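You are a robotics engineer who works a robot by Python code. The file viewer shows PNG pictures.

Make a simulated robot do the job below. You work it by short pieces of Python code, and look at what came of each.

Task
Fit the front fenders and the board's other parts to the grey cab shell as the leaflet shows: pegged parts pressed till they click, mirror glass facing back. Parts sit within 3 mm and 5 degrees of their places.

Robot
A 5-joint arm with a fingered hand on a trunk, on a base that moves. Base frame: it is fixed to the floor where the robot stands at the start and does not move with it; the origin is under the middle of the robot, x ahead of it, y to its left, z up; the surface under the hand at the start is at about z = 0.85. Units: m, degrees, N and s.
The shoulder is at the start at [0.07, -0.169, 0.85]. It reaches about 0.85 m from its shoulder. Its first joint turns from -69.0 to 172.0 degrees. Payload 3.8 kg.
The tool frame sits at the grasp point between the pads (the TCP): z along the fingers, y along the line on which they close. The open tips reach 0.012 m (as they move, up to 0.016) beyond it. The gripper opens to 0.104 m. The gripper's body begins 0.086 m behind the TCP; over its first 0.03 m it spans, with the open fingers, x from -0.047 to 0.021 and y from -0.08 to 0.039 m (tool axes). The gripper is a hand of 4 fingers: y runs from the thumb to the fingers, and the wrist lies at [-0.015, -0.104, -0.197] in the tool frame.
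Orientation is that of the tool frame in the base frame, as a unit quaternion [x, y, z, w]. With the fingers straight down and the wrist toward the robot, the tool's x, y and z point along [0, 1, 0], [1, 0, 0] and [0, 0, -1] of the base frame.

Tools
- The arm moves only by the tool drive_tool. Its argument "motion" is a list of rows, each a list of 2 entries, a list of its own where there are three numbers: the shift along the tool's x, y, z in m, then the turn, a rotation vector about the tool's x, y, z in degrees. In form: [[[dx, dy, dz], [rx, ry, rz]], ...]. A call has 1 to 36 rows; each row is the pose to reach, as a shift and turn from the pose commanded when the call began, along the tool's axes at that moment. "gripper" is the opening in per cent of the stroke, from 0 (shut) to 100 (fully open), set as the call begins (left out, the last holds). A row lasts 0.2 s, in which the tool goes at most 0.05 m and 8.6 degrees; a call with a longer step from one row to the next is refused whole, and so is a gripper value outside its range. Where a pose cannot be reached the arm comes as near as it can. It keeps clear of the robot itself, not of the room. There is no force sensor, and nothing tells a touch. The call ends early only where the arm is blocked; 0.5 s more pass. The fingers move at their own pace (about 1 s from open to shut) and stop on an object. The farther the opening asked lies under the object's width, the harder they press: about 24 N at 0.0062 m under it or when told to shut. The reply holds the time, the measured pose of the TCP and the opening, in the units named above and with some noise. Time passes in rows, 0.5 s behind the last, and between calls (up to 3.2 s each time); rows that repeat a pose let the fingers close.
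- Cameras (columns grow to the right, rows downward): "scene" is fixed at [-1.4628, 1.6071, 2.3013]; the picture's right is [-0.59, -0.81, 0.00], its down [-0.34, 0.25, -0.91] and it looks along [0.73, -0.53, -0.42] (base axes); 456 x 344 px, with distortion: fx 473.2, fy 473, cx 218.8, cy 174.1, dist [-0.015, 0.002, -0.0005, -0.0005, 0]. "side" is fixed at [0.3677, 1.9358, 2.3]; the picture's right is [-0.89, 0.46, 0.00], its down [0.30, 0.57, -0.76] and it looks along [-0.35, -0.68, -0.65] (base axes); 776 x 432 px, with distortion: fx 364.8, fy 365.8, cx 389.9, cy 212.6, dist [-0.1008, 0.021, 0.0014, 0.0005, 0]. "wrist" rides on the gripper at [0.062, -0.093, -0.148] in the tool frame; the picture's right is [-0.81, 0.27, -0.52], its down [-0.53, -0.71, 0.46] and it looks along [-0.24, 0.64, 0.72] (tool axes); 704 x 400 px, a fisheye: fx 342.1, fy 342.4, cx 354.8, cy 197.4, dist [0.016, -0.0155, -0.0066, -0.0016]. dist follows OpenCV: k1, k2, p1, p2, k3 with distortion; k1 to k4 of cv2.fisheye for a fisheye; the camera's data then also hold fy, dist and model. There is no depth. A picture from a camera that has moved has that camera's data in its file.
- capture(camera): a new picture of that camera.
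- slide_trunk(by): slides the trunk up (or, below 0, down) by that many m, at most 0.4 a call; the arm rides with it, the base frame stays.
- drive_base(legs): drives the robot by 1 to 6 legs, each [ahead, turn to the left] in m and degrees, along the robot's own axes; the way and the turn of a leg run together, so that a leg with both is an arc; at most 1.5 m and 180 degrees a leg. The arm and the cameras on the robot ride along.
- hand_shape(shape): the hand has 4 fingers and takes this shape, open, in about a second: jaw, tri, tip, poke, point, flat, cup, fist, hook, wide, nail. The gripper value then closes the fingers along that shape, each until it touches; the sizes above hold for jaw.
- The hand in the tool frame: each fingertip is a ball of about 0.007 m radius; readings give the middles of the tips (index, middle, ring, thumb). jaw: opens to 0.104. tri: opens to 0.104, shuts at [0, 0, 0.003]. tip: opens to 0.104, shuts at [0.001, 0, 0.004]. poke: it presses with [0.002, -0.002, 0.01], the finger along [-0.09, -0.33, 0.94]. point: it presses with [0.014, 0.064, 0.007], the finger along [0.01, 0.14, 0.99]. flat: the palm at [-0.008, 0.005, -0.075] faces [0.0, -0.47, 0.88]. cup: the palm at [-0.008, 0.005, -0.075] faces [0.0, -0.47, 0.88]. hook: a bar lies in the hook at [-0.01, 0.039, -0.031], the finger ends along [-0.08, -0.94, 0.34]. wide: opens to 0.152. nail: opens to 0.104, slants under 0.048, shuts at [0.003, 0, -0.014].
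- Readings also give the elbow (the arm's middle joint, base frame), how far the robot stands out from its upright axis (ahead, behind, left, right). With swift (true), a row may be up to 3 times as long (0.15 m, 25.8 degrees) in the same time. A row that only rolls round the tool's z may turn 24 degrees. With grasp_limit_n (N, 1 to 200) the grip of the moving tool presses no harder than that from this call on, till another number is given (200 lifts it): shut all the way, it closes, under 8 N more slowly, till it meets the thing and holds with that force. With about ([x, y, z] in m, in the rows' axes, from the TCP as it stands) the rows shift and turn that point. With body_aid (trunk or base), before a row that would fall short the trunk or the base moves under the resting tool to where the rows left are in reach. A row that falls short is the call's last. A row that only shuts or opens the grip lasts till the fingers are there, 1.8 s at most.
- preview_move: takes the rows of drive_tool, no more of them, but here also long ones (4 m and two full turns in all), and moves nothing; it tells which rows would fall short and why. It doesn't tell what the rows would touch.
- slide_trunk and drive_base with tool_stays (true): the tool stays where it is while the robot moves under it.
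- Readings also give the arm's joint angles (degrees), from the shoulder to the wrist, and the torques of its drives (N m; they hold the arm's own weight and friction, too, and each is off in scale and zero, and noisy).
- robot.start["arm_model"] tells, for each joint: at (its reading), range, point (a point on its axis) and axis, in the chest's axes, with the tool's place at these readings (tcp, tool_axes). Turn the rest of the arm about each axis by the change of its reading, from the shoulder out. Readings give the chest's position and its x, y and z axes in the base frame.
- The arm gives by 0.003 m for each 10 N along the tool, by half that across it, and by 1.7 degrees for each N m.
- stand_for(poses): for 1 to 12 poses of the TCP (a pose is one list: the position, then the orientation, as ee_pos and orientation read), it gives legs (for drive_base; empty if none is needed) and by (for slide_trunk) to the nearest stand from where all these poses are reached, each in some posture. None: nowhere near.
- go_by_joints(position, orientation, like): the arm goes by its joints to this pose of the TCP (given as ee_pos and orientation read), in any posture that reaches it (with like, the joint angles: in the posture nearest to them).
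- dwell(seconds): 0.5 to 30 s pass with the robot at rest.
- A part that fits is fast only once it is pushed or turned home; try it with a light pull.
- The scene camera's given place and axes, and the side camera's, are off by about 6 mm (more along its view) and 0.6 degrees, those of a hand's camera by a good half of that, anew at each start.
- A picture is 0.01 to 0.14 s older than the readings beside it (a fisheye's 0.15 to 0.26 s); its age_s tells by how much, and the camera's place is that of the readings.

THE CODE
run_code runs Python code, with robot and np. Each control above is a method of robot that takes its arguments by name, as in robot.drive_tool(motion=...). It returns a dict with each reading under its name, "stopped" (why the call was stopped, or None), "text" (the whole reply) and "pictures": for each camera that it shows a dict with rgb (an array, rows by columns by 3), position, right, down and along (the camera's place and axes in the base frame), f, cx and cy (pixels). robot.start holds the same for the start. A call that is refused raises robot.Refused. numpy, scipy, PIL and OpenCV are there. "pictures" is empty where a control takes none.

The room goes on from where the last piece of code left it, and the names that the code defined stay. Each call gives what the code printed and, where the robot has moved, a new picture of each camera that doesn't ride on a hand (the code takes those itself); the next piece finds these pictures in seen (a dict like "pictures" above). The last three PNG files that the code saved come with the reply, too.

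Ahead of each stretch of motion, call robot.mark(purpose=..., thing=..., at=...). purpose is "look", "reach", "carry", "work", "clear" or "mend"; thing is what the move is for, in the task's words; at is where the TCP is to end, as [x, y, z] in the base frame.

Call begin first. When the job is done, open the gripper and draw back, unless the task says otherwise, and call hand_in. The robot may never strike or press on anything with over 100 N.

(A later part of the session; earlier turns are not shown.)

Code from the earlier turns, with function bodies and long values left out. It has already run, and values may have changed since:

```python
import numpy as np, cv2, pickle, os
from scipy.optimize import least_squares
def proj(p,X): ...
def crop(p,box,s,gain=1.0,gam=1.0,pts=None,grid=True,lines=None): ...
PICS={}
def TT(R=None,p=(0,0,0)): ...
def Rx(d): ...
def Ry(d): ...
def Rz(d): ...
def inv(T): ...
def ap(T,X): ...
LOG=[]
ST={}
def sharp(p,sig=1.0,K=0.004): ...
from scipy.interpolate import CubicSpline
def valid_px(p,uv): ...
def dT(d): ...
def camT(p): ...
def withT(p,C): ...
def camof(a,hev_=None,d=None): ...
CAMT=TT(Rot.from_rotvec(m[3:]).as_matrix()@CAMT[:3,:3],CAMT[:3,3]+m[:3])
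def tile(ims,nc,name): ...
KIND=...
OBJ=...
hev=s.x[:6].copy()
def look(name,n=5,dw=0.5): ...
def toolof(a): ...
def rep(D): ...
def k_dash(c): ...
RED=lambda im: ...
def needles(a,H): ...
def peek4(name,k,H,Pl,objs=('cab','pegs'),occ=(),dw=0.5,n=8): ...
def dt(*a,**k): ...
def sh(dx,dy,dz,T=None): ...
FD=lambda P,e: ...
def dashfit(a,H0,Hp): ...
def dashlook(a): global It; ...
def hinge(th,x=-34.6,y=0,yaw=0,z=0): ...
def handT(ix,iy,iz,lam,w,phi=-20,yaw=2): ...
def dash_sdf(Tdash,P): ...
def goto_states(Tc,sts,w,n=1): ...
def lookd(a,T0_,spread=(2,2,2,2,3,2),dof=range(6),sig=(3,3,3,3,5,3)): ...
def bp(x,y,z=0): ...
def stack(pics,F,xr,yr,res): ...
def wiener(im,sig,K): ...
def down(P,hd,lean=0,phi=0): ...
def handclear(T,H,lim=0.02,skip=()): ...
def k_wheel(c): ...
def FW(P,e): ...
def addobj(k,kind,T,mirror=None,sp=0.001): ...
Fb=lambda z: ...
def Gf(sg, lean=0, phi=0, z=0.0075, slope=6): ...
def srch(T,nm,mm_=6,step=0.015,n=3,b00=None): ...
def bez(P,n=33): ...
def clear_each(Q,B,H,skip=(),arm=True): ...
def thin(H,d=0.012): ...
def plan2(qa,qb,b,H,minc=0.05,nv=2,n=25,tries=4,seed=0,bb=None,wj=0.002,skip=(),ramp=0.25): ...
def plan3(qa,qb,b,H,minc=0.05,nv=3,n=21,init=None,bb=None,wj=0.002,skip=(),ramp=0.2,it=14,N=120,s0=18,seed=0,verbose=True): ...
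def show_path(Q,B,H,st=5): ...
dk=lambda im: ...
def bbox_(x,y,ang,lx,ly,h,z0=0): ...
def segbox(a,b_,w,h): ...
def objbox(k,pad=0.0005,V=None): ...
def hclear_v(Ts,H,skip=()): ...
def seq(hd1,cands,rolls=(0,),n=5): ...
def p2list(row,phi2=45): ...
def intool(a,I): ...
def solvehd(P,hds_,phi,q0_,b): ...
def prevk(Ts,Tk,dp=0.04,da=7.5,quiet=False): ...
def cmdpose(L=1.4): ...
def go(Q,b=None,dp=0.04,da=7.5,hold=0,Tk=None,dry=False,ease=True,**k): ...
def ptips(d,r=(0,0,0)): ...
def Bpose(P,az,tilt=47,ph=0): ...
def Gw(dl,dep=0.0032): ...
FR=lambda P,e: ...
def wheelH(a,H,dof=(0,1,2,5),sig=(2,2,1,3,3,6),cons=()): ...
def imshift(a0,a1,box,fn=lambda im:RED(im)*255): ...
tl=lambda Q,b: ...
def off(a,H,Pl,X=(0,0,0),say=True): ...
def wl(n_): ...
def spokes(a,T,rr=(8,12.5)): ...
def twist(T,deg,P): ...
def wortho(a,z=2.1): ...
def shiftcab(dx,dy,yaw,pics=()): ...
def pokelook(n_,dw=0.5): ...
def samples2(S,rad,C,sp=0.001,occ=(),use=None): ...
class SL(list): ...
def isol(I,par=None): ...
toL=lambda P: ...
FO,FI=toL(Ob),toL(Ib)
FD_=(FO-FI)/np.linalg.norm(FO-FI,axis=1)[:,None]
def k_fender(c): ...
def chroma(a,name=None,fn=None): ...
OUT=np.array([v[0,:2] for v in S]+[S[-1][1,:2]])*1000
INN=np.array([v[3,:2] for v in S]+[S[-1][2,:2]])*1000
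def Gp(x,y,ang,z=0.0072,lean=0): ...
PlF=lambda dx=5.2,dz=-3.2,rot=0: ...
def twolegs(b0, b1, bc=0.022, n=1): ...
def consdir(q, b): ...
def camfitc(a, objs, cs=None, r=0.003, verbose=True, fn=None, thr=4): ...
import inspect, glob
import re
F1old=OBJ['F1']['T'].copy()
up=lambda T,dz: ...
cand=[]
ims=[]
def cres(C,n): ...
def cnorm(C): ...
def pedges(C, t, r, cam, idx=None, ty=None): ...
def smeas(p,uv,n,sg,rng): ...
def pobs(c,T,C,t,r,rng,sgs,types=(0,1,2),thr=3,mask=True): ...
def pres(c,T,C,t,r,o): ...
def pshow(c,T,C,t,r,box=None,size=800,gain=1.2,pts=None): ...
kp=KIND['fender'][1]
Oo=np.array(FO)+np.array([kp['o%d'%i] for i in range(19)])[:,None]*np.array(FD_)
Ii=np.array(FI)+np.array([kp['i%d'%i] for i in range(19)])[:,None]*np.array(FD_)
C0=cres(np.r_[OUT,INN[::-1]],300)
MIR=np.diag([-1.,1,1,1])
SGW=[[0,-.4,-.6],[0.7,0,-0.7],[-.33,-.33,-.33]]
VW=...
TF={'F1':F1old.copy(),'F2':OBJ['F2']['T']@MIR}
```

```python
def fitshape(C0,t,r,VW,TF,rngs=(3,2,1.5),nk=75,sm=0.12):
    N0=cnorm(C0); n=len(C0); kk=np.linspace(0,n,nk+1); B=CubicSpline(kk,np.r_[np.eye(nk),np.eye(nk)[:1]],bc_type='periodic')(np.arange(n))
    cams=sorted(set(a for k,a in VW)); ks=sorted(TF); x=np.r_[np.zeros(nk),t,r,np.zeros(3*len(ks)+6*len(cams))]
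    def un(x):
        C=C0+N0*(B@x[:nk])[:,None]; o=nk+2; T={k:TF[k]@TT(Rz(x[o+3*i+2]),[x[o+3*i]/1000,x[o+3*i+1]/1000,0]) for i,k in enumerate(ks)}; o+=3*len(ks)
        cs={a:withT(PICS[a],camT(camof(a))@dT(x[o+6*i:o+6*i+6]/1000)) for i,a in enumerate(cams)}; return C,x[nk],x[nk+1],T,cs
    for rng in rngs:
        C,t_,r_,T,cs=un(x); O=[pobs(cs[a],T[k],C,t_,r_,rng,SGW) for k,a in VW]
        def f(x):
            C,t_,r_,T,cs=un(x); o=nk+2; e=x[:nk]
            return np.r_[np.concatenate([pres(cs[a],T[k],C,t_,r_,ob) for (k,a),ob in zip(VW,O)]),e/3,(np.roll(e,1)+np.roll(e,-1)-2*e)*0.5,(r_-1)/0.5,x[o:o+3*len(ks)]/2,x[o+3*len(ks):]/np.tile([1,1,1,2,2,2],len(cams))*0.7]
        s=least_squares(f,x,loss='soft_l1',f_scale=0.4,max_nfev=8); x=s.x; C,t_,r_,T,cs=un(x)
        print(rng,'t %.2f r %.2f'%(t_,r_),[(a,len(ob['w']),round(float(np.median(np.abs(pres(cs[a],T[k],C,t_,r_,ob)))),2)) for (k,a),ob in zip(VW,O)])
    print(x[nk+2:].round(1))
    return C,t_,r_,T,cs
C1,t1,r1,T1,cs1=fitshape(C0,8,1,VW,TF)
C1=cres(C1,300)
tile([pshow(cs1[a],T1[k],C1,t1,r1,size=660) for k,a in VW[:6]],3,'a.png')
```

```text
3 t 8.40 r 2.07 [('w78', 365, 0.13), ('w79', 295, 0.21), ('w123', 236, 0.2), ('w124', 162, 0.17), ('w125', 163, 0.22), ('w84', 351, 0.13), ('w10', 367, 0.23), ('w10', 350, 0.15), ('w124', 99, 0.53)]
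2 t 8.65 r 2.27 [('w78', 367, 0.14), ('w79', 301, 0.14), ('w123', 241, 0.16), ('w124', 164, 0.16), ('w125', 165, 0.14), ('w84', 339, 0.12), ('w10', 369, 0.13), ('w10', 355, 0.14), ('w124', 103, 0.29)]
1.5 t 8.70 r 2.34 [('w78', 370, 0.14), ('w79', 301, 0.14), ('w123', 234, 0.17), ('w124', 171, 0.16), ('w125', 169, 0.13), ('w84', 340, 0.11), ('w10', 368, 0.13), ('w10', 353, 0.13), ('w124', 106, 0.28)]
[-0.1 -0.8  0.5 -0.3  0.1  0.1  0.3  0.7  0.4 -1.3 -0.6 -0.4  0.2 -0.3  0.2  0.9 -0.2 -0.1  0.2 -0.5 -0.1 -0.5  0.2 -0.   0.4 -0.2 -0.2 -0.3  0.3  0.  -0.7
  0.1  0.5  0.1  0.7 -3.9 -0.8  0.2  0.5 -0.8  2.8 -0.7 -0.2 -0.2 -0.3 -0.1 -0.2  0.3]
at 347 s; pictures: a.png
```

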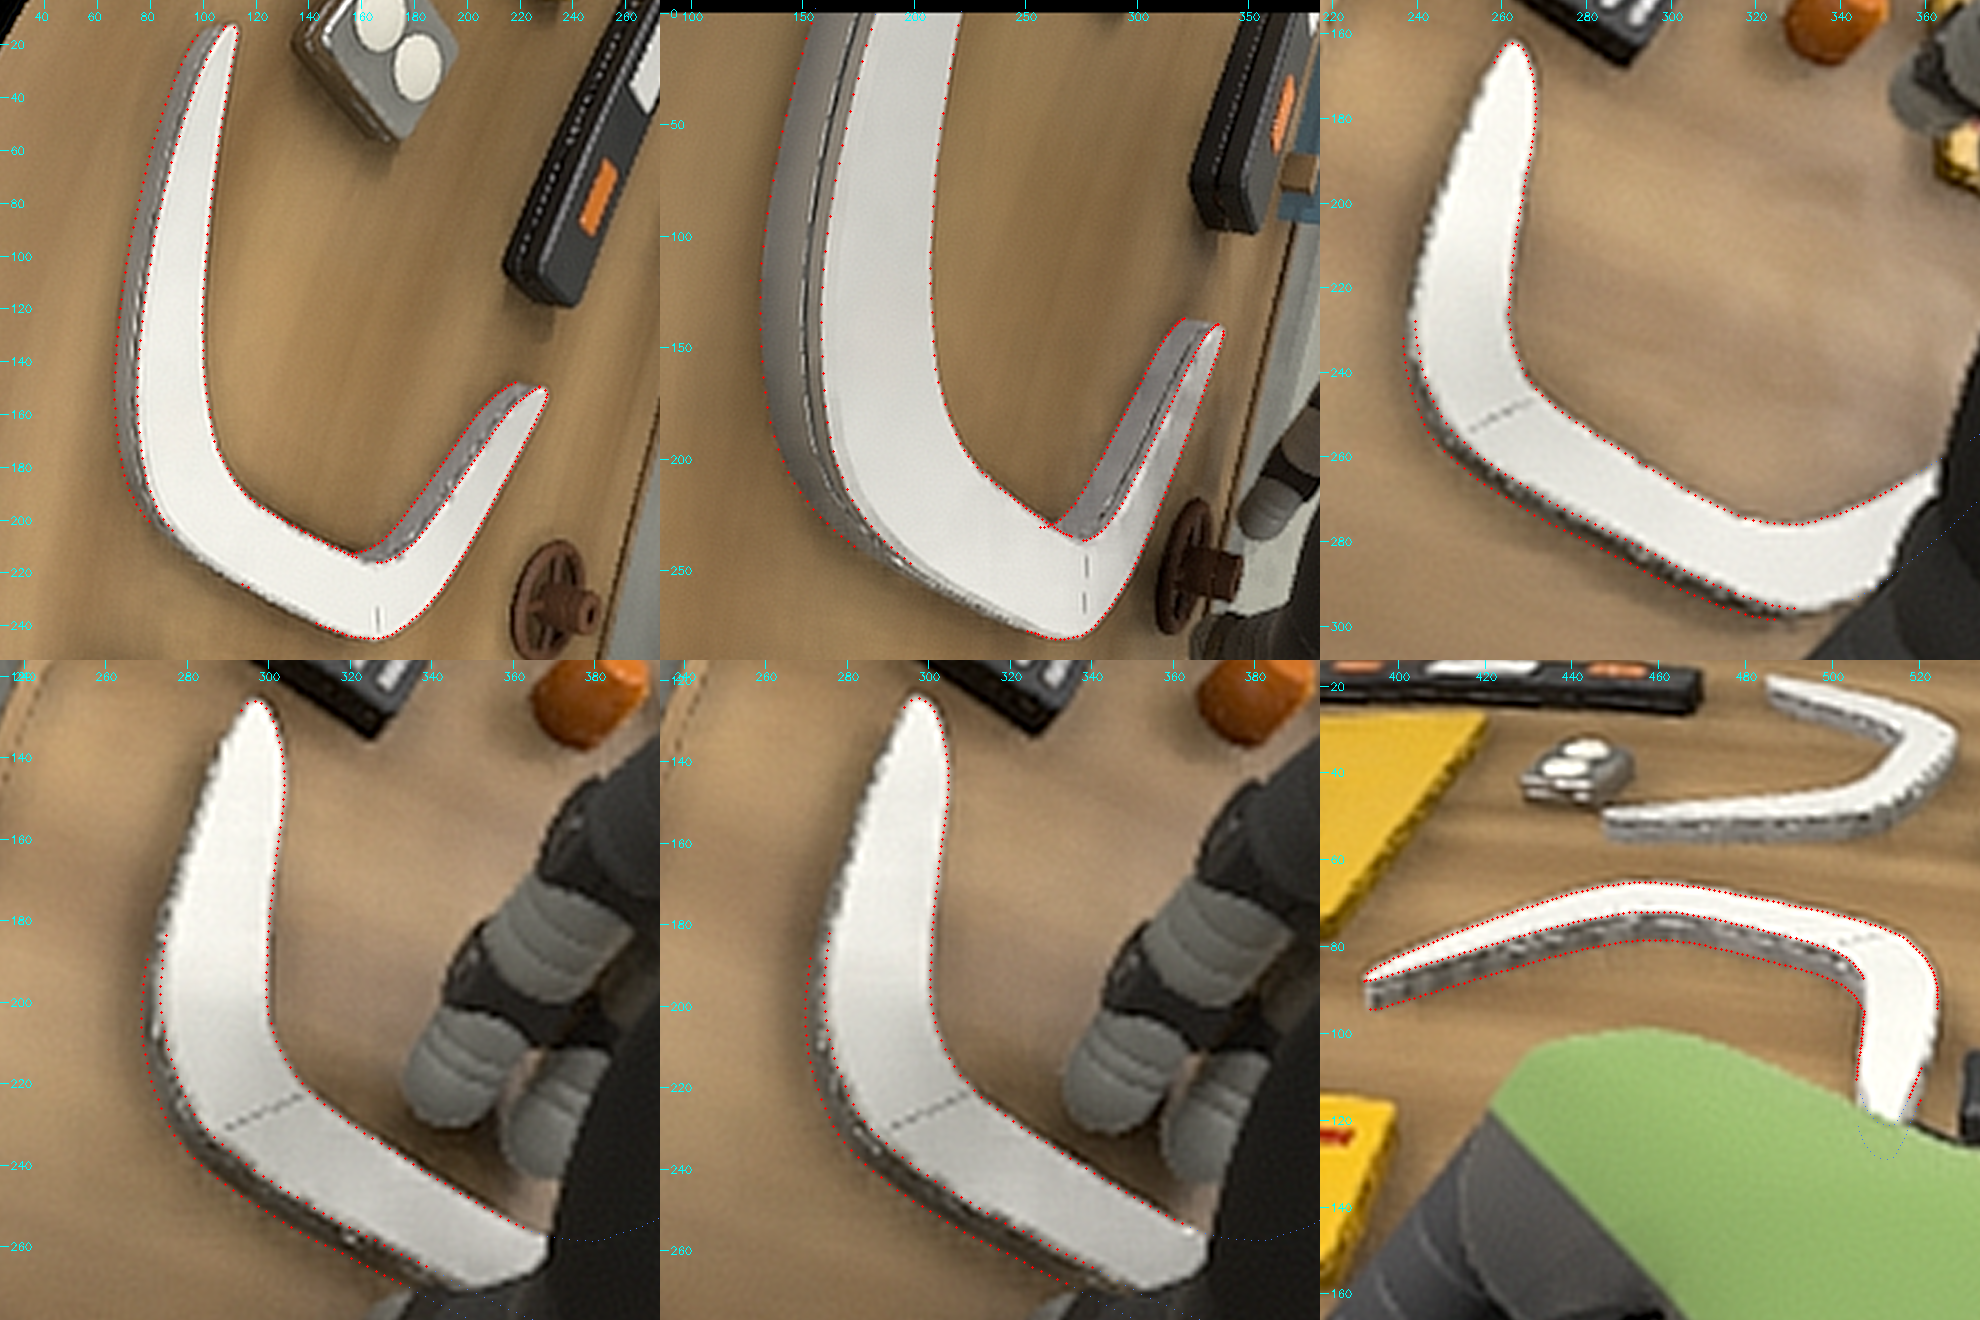

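```python
open('lib19.py','a').write('''
PL={}
def pfit(k,views,T0,piv=(0,0,0),sig=(3,3,3,5,5,5),rngs=(4,2.5,1.5),hand=False,extra=None,types=(0,1,2),sgs=None,verbose=True,keep=None):
    # pose of plate k in the world (or in the tool with hand=True)
    C,t,r,sg=PL[k]; sg=sgs or sg; A=TT(None,piv); sig=np.array(sig,float); fr=np.where(sig>0)[0]; cs=[withT(PICS[a],CAMT@dT(hev)) if hand else camof(a) for a in views]; x=np.zeros(len(fr))
    def un(x):
        d=np.zeros(6); d[fr]=x; return T0@A@dT(d*np.r_[[1e-3]*3,[np.pi/180]*3])@inv(A)
    for rng in rngs:
        O=[pobs(c,un(x),C,t,r,rng,sg,types) for c in cs]
        if keep is not None: O=[o and {kk:(v[keep(C[o['idx']],o['ty'],o['uv'])] if kk not in('uv0','all') else v) for kk,v in o.items()} for o in O]
        f=lambda x:np.r_[np.concatenate([pres(c,un(x),C,t,r,o) for c,o in zip(cs,O) if o]),x/sig[fr]*0.6,extra(un(x)) if extra else []]
        s=least_squares(f,x,loss='soft_l1',f_scale=0.35,max_nfev=15,diff_step=None); x=s.x
    e=np.concatenate([pres(c,un(x),C,t,r,o) for c,o in zip(cs,O) if o]); sc=np.exp(-(e/0.5)**2/2).sum(); sd=np.sqrt(np.diag(np.linalg.inv(s.jac.T@s.jac)))*0.6
    if verbose: print(' pfit',k,views,'n',len(e),'med %.2f score %.0f'%(np.median(np.abs(e)),sc),'d',x.round(2),'sd',sd.round(2))
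    return un(x),sc
def hcam(a): return withT(PICS[a],CAMT@dT(hev))
''')
exec(open('lib19.py').read())
PL['F']=(C1,t1,r1,SGW)
TF=T1
for a in cs1:
    d=inv(camT(camof(a,d=np.zeros(6))))@camT(cs1[a])
H125=inv(camT(cs1['w125'])@inv(CAMT@dT(hev)))@TF['F1']
print('H125',rep(H125))
H6,_=pfit('F',['w126'],H125@TT(Rz(-3),[0.0007,-0.0008,0]),hand=True,piv=(0,0,0.005),sig=(3,3,1,2,2,4))
print('H126',rep(H6),(ap(inv(H6),PICS['w126']['tips'])*1000).round(1).tolist())
res=[]
for a0 in (-15,-25,-35,-45):
    H,sc=pfit('F',['w127'],H6@TT(None,[0,0,0.005])@TT(Rx(a0),[-0.002,-0.003,-0.002+a0*0.0001])@TT(None,[0,0,-0.005]),hand=True,piv=(0,0,0.005),sig=(5,5,5,20,10,10),rngs=(8,6,4,2.5,1.5)); res.append((sc,H))
    print(rep(inv(H6)@H),(ap(inv(H),PICS['w127']['tips'])*1000).round(1).tolist())
H7=max(res,key=lambda x:x[0])[1]
tile([pshow(hcam('w126'),H6,C1,t1,r1,size=900,box=(250,100,450,300)),pshow(hcam('w127'),H7,C1,t1,r1,size=900,box=(250,100,450,300))],2,'a.png')
print(C1[(np.abs(C1[:,0])<12)].round(1).tolist())
```

```text
H125 (array([ 2.29,  1.06, 12.52]), array([179.17,   1.3 ,   0.26]))
 pfit F ['w126'] n 146 med 0.16 score 128 d [-0.36  0.37 -1.62 -0.99 -0.44 -0.24] sd [0.2  0.72 1.14 0.6  0.55 0.28]
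H126 (array([ 2.67,  1.59, 14.13]), array([178.05,   6.33,  -0.41])) [[6.8, -9.9, 9.8], [-10.3, -11.0, 10.4], [-28.0, 4.1, 70.8], [-3.7, 15.7, 11.4]]
 pfit F ['w127'] n 65 med 0.20 score 52 d [ 0.91  2.33 -0.62 -7.83 -0.63  0.8 ] sd [0.78 1.62 4.58 5.85 6.17 0.69]
(array([-1.03, -2.85, -4.31]), array([-22.83,  -0.53,   0.88])) [[7.6, -9.9, 11.7], [-10.2, -10.2, 11.9], [-25.8, -28.3, 80.0], [-2.1, 4.4, 19.8]]
 pfit F ['w127'] n 66 med 0.22 score 52 d [ 0.78  1.75 -0.66  1.41 -0.93  0.86] sd [0.78 0.92 4.68 6.   6.3  0.79]
(array([-1.14, -3.69, -5.42]), array([-23.59,  -0.73,   1.04])) [[7.8, -9.7, 12.9], [-10.0, -10.0, 13.2], [-25.4, -29.0, 81.1], [-1.9, 4.5, 21.3]]
 pfit F ['w127'] n 88 med 0.29 score 64 d [ 0.14  0.93 -3.51 -3.57 10.57  1.98] sd [1.04 1.12 7.86 7.1  6.25 0.59]
(array([-2.77, -7.33, -7.74]), array([-38.46,  10.88,  -1.31])) [[6.2, -11.6, 15.6], [-11.3, -11.3, 12.2], [-39.7, -46.5, 68.5], [-5.4, 0.3, 25.2]]
 pfit F ['w127'] n 99 med 0.24 score 75 d [-0.18  2.8  -7.86 -1.58  8.21  1.92] sd [0.87 1.41 4.23 8.74 5.38 0.88]
(array([ -2.89, -10.18, -12.43]), array([-46.5 ,   8.56,  -1.4 ])) [[6.3, -14.9, 18.9], [-11.3, -14.7, 16.2], [-36.6, -58.1, 68.0], [-5.1, -4.7, 30.4]]
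[[-11.6, 7.7], [-10.3, 7.8], [-9.0, 7.9], [-7.6, 7.9], [-6.3, 8.0], [-4.9, 8.0], [-3.6, 8.1], [-2.2, 8.2], [-0.9, 8.3], [0.5, 8.4], [1.8, 8.5], [3.2, 8.5], [4.5, 8.6], [5.9, 8.7], [7.2, 8.8], [8.5, 8.9], [9.9, 9.1], [11.2, 9.2], [11.9, -5.3], [10.6, -5.3], [9.2, -5.3], [7.9, -5.3], [6.5, -5.2], [5.2, -5.2], [3.8, -5.2], [2.5, -5.2], [1.1, -5.2], [-0.2, -5.2], [-1.6, -5.2], [-2.9, -5.3], [-4.3, -5.3], [-5.6, -5.3], [-7.0, -5.4], [-8.3, -5.4], [-9.6, -5.5], [-11.0, -5.6]]
at 347 s; pictures: a.png
```

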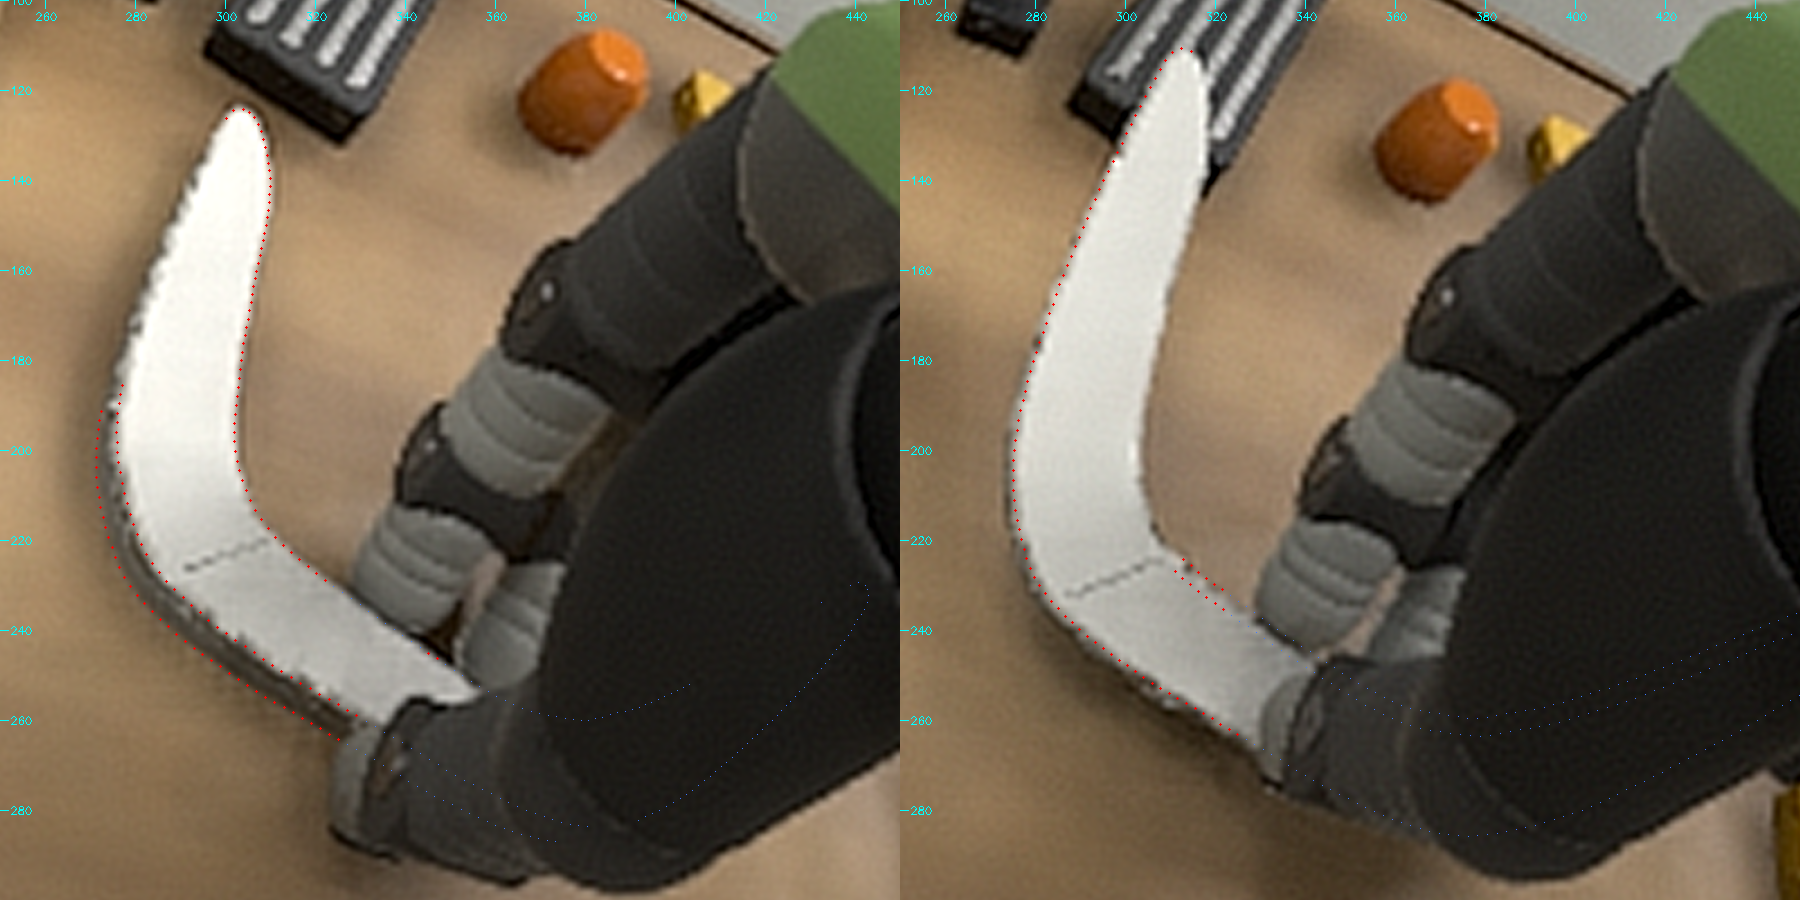

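```python
t_=open('lib19.py').read().replace("i0=np.where(a<0.02)[0]; i1=np.where(a>0.25)[0]; idx=np.r_[i0,i1,i1]; ty=np.r_[np.zeros(len(i0)),np.ones(len(i1)),np.full(len(i1),2)].astype(int)","i0=np.where(a<0.02)[0]; i1=np.where(a>0.25)[0]; i2=np.where(a>=0.02)[0]; idx=np.r_[i0,i1,i2]; ty=np.r_[np.zeros(len(i0)),np.ones(len(i1)),np.full(len(i2),2)].astype(int)").replace("b=np.where(ty==0,-a,np.radians(25))","b=np.where(ty==0,-a,np.clip(a*2,0,np.radians(25)))").replace("PL={}","PL=globals().get('PL',{})")
open('lib19.py','w').write(t_); exec(t_)
C2,t2,r2,T2,cs2=fitshape(C1,t1,r1,VW,TF,rngs=(2,1.5)); C2=cres(C2,300); PL['F']=(C2,t2,r2,SGW); TF=T2
H6,_=pfit('F',['w126'],H6,hand=True,piv=(0,0,0.005),sig=(3,3,3,3,3,4))
print('H126',rep(H6),(ap(inv(H6),PICS['w126']['tips'])*1000).round(1).tolist())
res=[]
for a0 in (-15,-25,-35,-45):
    H,sc=pfit('F',['w127'],H6@TT(None,[0,0,0.005])@TT(Rx(a0),[-0.002,-0.003,-0.002+a0*0.0001])@TT(None,[0,0,-0.005]),hand=True,piv=(0,0,0.005),sig=(5,5,5,20,10,10),rngs=(8,6,4,2.5,1.5)); res.append((sc,H))
    V=ap(toolof('w127')@H,np.c_[C2,0*C2[:,0]]/1000)
    print(rep(inv(H6)@H),(ap(inv(H),PICS['w127']['tips'])*1000).round(1)[[0,1,3]].tolist(),'low',round((V[:,2].min()-0.8566)*1000,1))
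H7=max(res,key=lambda x:x[0])[1]
tile([pshow(hcam('w126'),H6,C2,t2,r2,size=900,box=(250,100,450,300)),pshow(hcam('w127'),H7,C2,t2,r2,size=900,box=(250,100,450,300))],2,'a.png')
```

```text
2 t 8.67 r 2.28 [('w78', 405, 0.15), ('w79', 333, 0.15), ('w123', 284, 0.19), ('w124', 205, 0.17), ('w125', 202, 0.18), ('w84', 377, 0.11), ('w10', 400, 0.14), ('w10', 393, 0.17), ('w124', 123, 0.29)]
1.5 t 8.66 r 2.24 [('w78', 405, 0.15), ('w79', 330, 0.15), ('w123', 284, 0.18), ('w124', 204, 0.18), ('w125', 202, 0.19), ('w84', 375, 0.12), ('w10', 400, 0.13), ('w10', 400, 0.17), ('w124', 122, 0.31)]
[ 0.2 -0.3  0.  -0.4  0.   0.1  0.3  0.3  0.5 -2.3 -1.5 -0.6  0.3 -0.6 -0.2  1.3 -0.4 -0.   0.2 -0.7  0.1 -0.4  0.1 -0.2  0.5 -0.6 -0.6 -0.2  0.1  0.1 -0.7
 -0.   0.3 -0.2  0.2 -4.3 -0.8  0.3  0.3 -0.3  2.7 -1.2 -0.1 -0.4  0.2 -0.3  0.2  0.6]
 pfit F ['w126'] n 182 med 0.20 score 151 d [-0.19 -1.07 -1.57 -0.69 -0.04  0.23] sd [0.19 0.67 1.09 0.61 0.56 0.26]
H126 (array([ 2.41,  2.75, 15.67]), array([177.37,   5.95,  -0.43])) [[6.9, -8.9, 11.2], [-10.1, -10.0, 11.9], [-27.7, 4.5, 72.4], [-3.4, 16.7, 13.1]]
 pfit F ['w127'] n 142 med 0.29 score 104 d [ 0.85  0.84 -4.71 -8.08 -4.36  1.58] sd [0.36 0.71 1.77 2.2  1.32 0.41]
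(array([-0.76, -5.35, -7.85]), array([-23.07,  -4.14,   2.15])) [[8.7, -8.8, 17.1], [-9.1, -8.9, 18.5], [-0.3, 5.5, 26.1]] low -1.9
 pfit F ['w127'] n 140 med 0.26 score 105 d [ 0.69  1.01 -4.22  0.82 -3.92  1.34] sd [0.34 0.35 1.63 2.08 1.42 0.38]
(array([-0.97, -5.91, -8.31]), array([-24.17,  -3.56,   2.18])) [[8.8, -8.9, 17.7], [-9.0, -8.9, 18.9], [-0.3, 5.3, 26.8]] low -2.3
 pfit F ['w127'] n 141 med 0.27 score 103 d [ 0.14  0.58 -0.08 -0.17  9.02  2.17] sd [0.31 0.24 2.42 1.52 2.35 0.19]
(array([-2.64, -5.42, -4.93]), array([-35.09,   9.4 ,  -0.65])) [[6.8, -10.7, 14.5], [-10.8, -10.5, 11.6], [-4.3, 1.7, 23.8]] low -4.3
 pfit F ['w127'] n 140 med 0.27 score 105 d [ 0.08 -0.    0.07  9.27  8.41  2.94] sd [0.3  0.61 2.26 1.59 2.31 0.31]
(array([-2.67, -5.85, -5.45]), array([-35.64,   9.03,  -0.5 ])) [[6.9, -10.8, 15.0], [-10.7, -10.6, 12.3], [-4.2, 1.5, 24.5]] low -4.7
at 347 s; pictures: a.png
```

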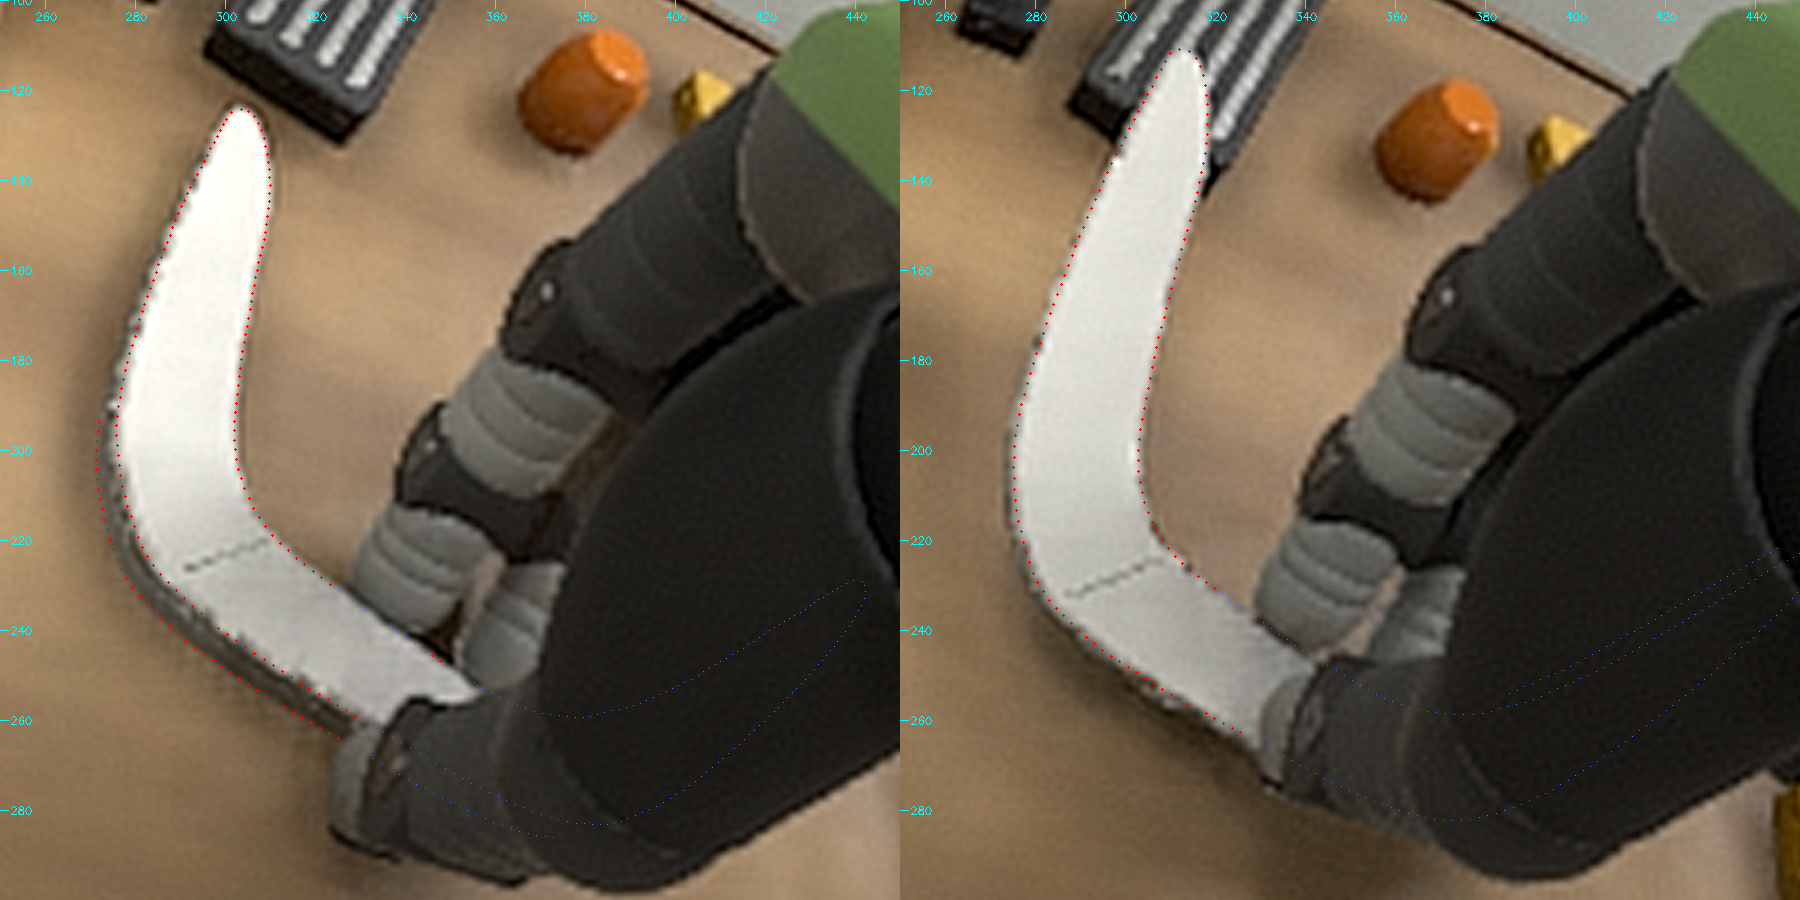

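```python
look('w129')
print(ST['r']['t'],ST['r']['gripper_width'],np.array(ST['r']['fingertips']).round(4))
tile([crop(sharp(camof('w127')),(230,80,480,330),3.6,1.2,0.85),crop(sharp(camof('w129')),(230,80,480,330),3.6,1.2,0.85)],2,'a.png')
```

```text
347.8 0.0061 [[ 0.0087  0.009   0.0035]
 [-0.0091  0.0082  0.0034]
 [-0.0248 -0.0046 -0.0659]
 [-0.0002 -0.0079  0.0022]]
at 348 s; pictures: scene, side, a.png
```

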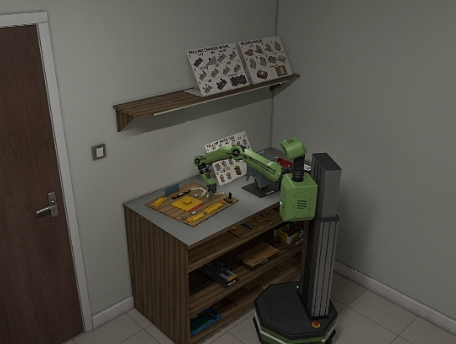

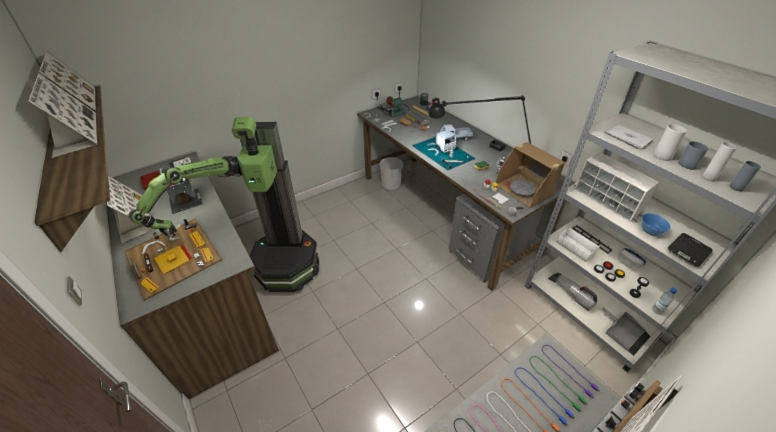

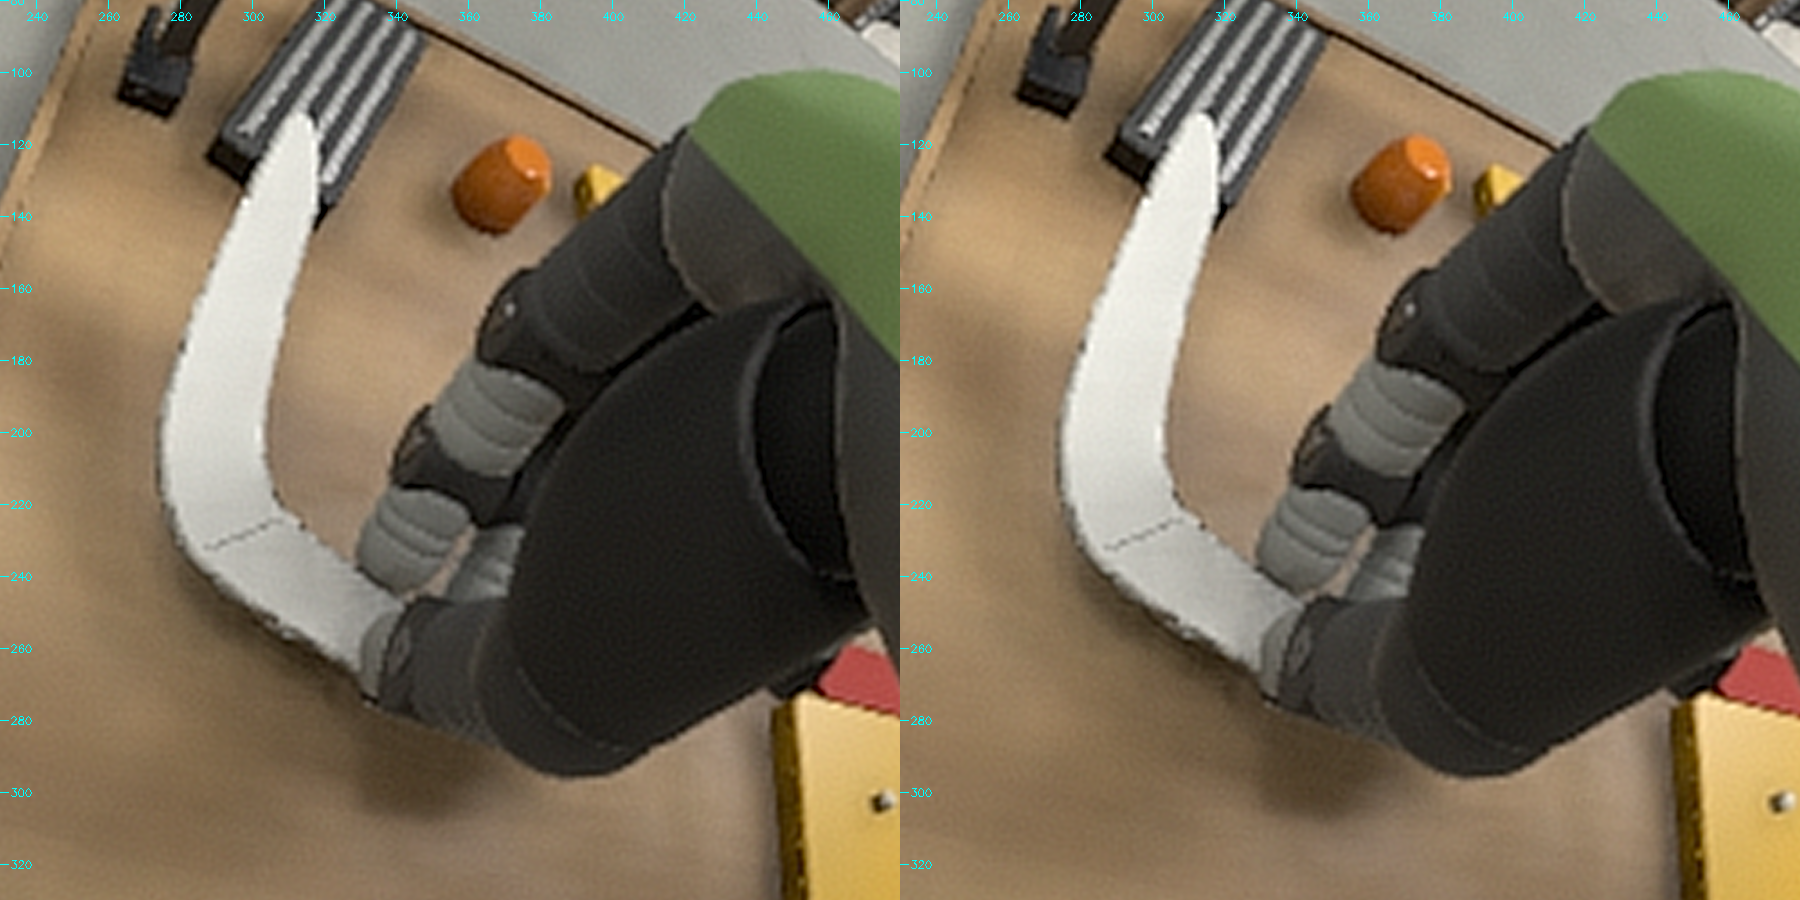

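```python
L=[a for a in PICS if re.fullmatch(r'w\d+',a) and PICS[a].get('shape')=='nail']
for a in L: print(a,(PICS[a]['tips']*1000).round(1).tolist())
print(type(LOG[-1]),len(LOG)); print(LOG[-1].keys() if isinstance(LOG[-1],dict) else '')
print([(r.get('t'),r.get('gripper_width'),(np.array(r['fingertips'])[[0,3]]*1000).round(1).tolist()) for r in LOG if isinstance(r,dict) and r.get('shape')=='nail'][:40])
tile([cv2.putText(crop(sharp(camof(a)),(250,130,470,350),3,1.4,0.85),a,(30,44),0,0.8,(255,255,0),2) for a in L[:6]],3,'a.png')
print(ST['r']['text'])
```

```text
w8 [[2.5, 21.9, -14.1], [-8.8, -4.3, -46.9], [-25.4, -7.6, -55.0], [1.8, -22.5, -14.8]]
w9 [[2.5, 21.9, -14.1], [-8.8, -4.3, -46.9], [-25.4, -7.6, -55.0], [1.8, -22.5, -14.8]]
w10 [[2.5, 21.9, -14.1], [-8.8, -4.3, -46.9], [-25.4, -7.6, -55.0], [1.8, -22.5, -14.8]]
<class 'dict'> 273
dict_keys(['stopped', 'text', 't', 'ee_pos', 'orientation', 'gripper_width', 'shape', 'fingertips', 'joint angles', 'joint torques', 'elbow', 'trunk travel left (down, up)', 'robot x, y, heading', 'stands out', 'chest position', 'chest axes'])
[(22.3, 0.1033, [[0.7, 57.7, 3.6], [-0.3, -58.6, 1.9]]), (24.8, 0.0292, [[2.5, 21.9, -14.1], [1.8, -22.5, -14.8]]), (25.3, 0.0292, [[2.5, 21.9, -14.1], [1.8, -22.5, -14.8]]), (28.4, 0.0292, [[2.5, 21.9, -14.1], [1.8, -22.5, -14.8]]), (28.9, 0.0292, [[2.5, 21.9, -14.1], [1.8, -22.5, -14.8]]), (30.7, 0.0292, [[2.5, 21.9, -14.1], [1.8, -22.5, -14.8]]), (31.2, 0.0292, [[2.5, 21.9, -14.1], [1.8, -22.5, -14.8]])]
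t: 347.8
ee_pos: [0.8262, 0.0667, 0.8823]
orientation: [0.707, -0.707, 0.0, -0.004]
gripper_width: 0.0061
shape: tri
fingertips: [[0.0087, 0.009, 0.0035], [-0.0091, 0.0082, 0.0034], [-0.0248, -0.0046, -0.0659], [-0.0002, -0.0079, 0.0022]]
joint angles: [-61.2, 139.1, 0.0, 50.1, 0.0, 94.8, 31.6]
joint torques: [15.08, 5.9, -0.6, -2.16, -0.08, 0.82, 0.07]
elbow: [0.7057, -0.0657, 1.1767]
trunk travel left (down, up): [-0.534, 0.406]
robot x, y, heading: [0.2174, -0.1693, 63.3]
stands out: [0.599, 0.272, 0.309, 0.587]
chest position: [0.2186, -0.1679, 1.0811]
chest axes: [[0.4457, 0.8952, -0.0001], [-0.8952, 0.4457, 0.0003], [0.0003, -0.0001, 1.0]]
at 348 s; pictures: a.png
```

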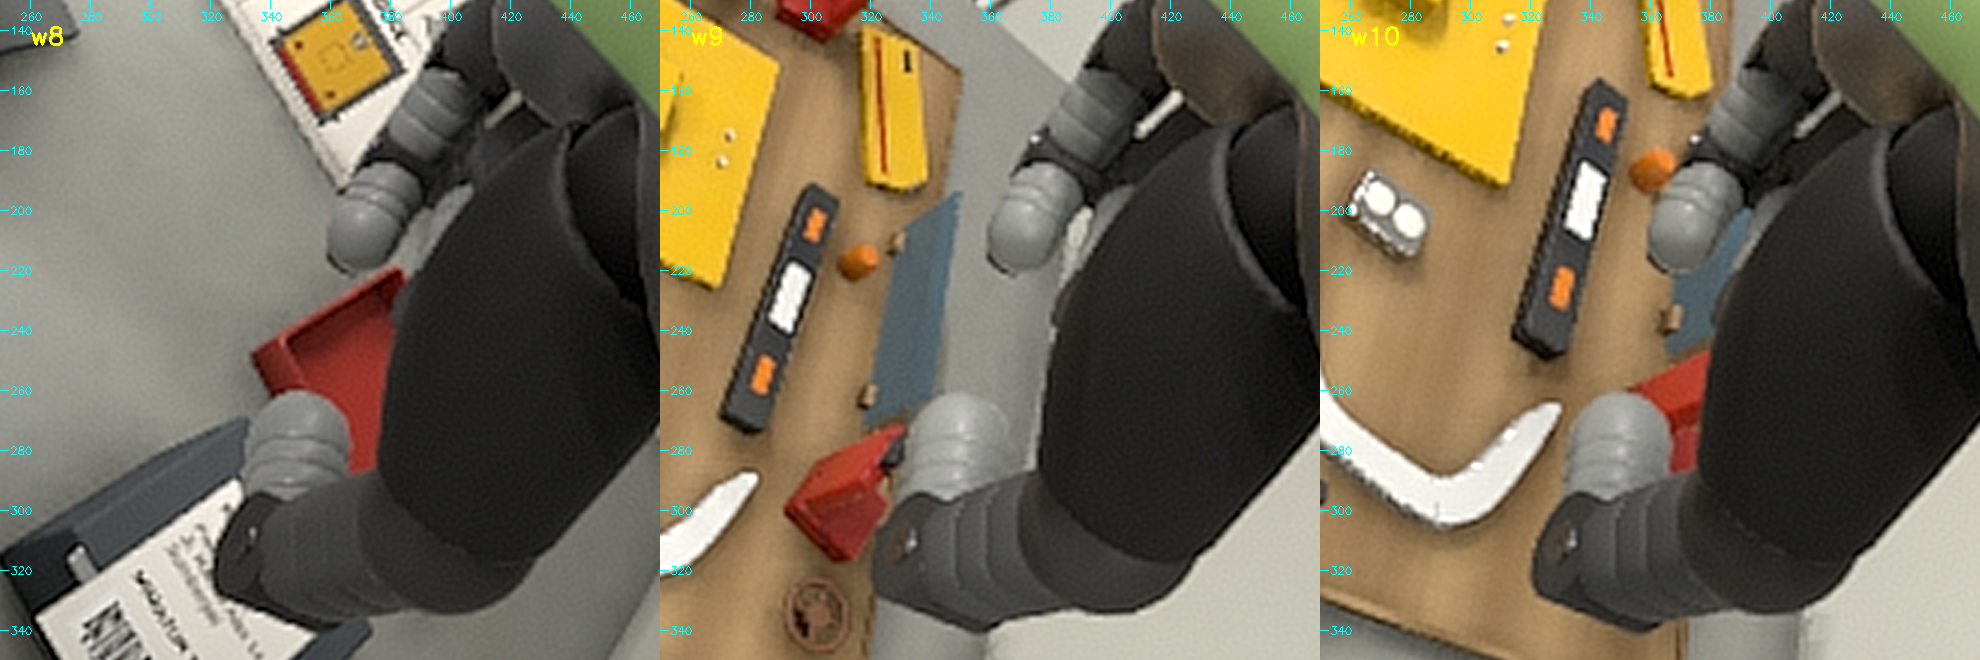

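```python
open('lib19.py','a').write('''
def psd(k,X):
    # distance of points (m, part frame) from plate k, in mm
    C,t,r,_=PL[k]; X=np.atleast_2d(X)*1000; A=C; B=np.roll(C,-1,0); E=B-A; N=np.c_[E[:,1],-E[:,0]]*np.sign((C[:,0]*B[:,1]-C[:,1]*B[:,0]).sum()); out=[]
    for x in X:
        u=np.clip(((x[:2]-A)*E).sum(1)/(E*E).sum(1),0,1); D=x[:2]-A-u[:,None]*E; dd=np.linalg.norm(D,axis=1); j=dd.argmin(); d2=dd[j]*np.sign(D[j]@N[j])
        if x[2]<0: q=np.array([d2,-x[2]]); rr=0
        else: q=np.array([d2+r,x[2]-t+r]); rr=r
        out.append(np.linalg.norm(np.maximum(q,0))+min(q.max(),0)-rr)
    return np.array(out)
''')
exec(open('lib19.py').read())
tp=PICS['w129']['tips'][[0,1,3]]
ex=lambda H:(psd('F',ap(inv(H),tp))-6.8)*1.5
res=[]
for a0 in (-20,-30,-40,-50,-60):
  for ry in (0,):
    H0=H6@TT(None,[0,-0.005,0.008])@TT(Rx(a0)@Ry(ry),[-0.001,0.003,-0.003])@TT(None,[0,0.005,-0.008])
    H,sc=pfit('F',['w129'],H0,hand=True,piv=(0,0,0.005),sig=(5,5,5,8,10,10),rngs=(12,8,6,4,2.5,1.5),extra=ex,verbose=False); res.append((sc,H))
    V=ap(toolof('w127')@H,np.c_[C2,0*C2[:,0]]/1000)
    print(a0,round(sc),*rep(inv(H6)@H),(ap(inv(H),tp)*1000).round(1).tolist(),psd('F',ap(inv(H),tp)).round(1),'low',round((V[:,2].min()-0.8566)*1000,1))
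res.sort(key=lambda x:-x[0])
tile([pshow(hcam('w129'),res[i][1],C2,t2,r2,size=900,box=(250,100,450,300)) for i in (0,2)],2,'a.png')
print([(r.get('t'),r.get('gripper_width'),(np.array(r['fingertips'])[[0,1,3]]*1000).round(1).tolist()) for r in LOG if r.get('shape')=='tri' and r['gripper_width']<0.009][:6])
```

```text
-20 100 [ 0.22 -0.54 -2.38] [-16.54  -4.99   1.04] [[7.5, -9.7, 11.4], [-10.2, -10.0, 13.0], [-1.8, 5.3, 18.8]] [ 6.1  7.2 10.2] low 3.6
-30 104 [-2.47 -3.61 -1.87] [-33.45  11.48  -1.1 ] [[6.8, -10.2, 11.5], [-10.7, -9.9, 8.0], [-4.6, 2.6, 20.1]] [ 6.6  4.6 11.4] low -2.1
-40 104 [-2.48 -3.73 -1.96] [-33.83  11.6   -1.12] [[6.7, -10.2, 11.6], [-10.7, -9.9, 8.0], [-4.7, 2.5, 20.2]] [ 6.7  4.7 11.6] low -2.3
-50 104 [-2.5  -3.56 -1.79] [-33.86  11.77  -1.17] [[6.8, -10.3, 11.4], [-10.7, -10.0, 7.8], [-4.7, 2.4, 20.0]] [ 6.6  4.7 11.3] low -2.2
-60 103 [-2.52 -3.68 -1.92] [-33.94  11.72  -1.13] [[6.7, -10.2, 11.5], [-10.7, -10.0, 7.9], [-4.7, 2.4, 20.2]] [ 6.7  4.7 11.5] low -2.3
[(210.8, 0.0, [[10.1, 5.0, 4.1], [-7.2, 1.0, 2.8], [2.0, -1.2, 1.9]]), (215.5, 0.0, [[9.0, 5.1, 5.5], [-10.3, -0.8, 2.1], [0.5, 0.1, 0.5]]), (346.8, 0.0061, [[8.7, 9.0, 3.5], [-9.1, 8.2, 3.4], [-0.2, -7.9, 2.2]]), (347.3, 0.0061, [[8.7, 9.0, 3.5], [-9.1, 8.2, 3.4], [-0.2, -7.9, 2.2]]), (347.8, 0.0061, [[8.7, 9.0, 3.5], [-9.1, 8.2, 3.4], [-0.2, -7.9, 2.2]])]
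at 348 s; pictures: a.png
```

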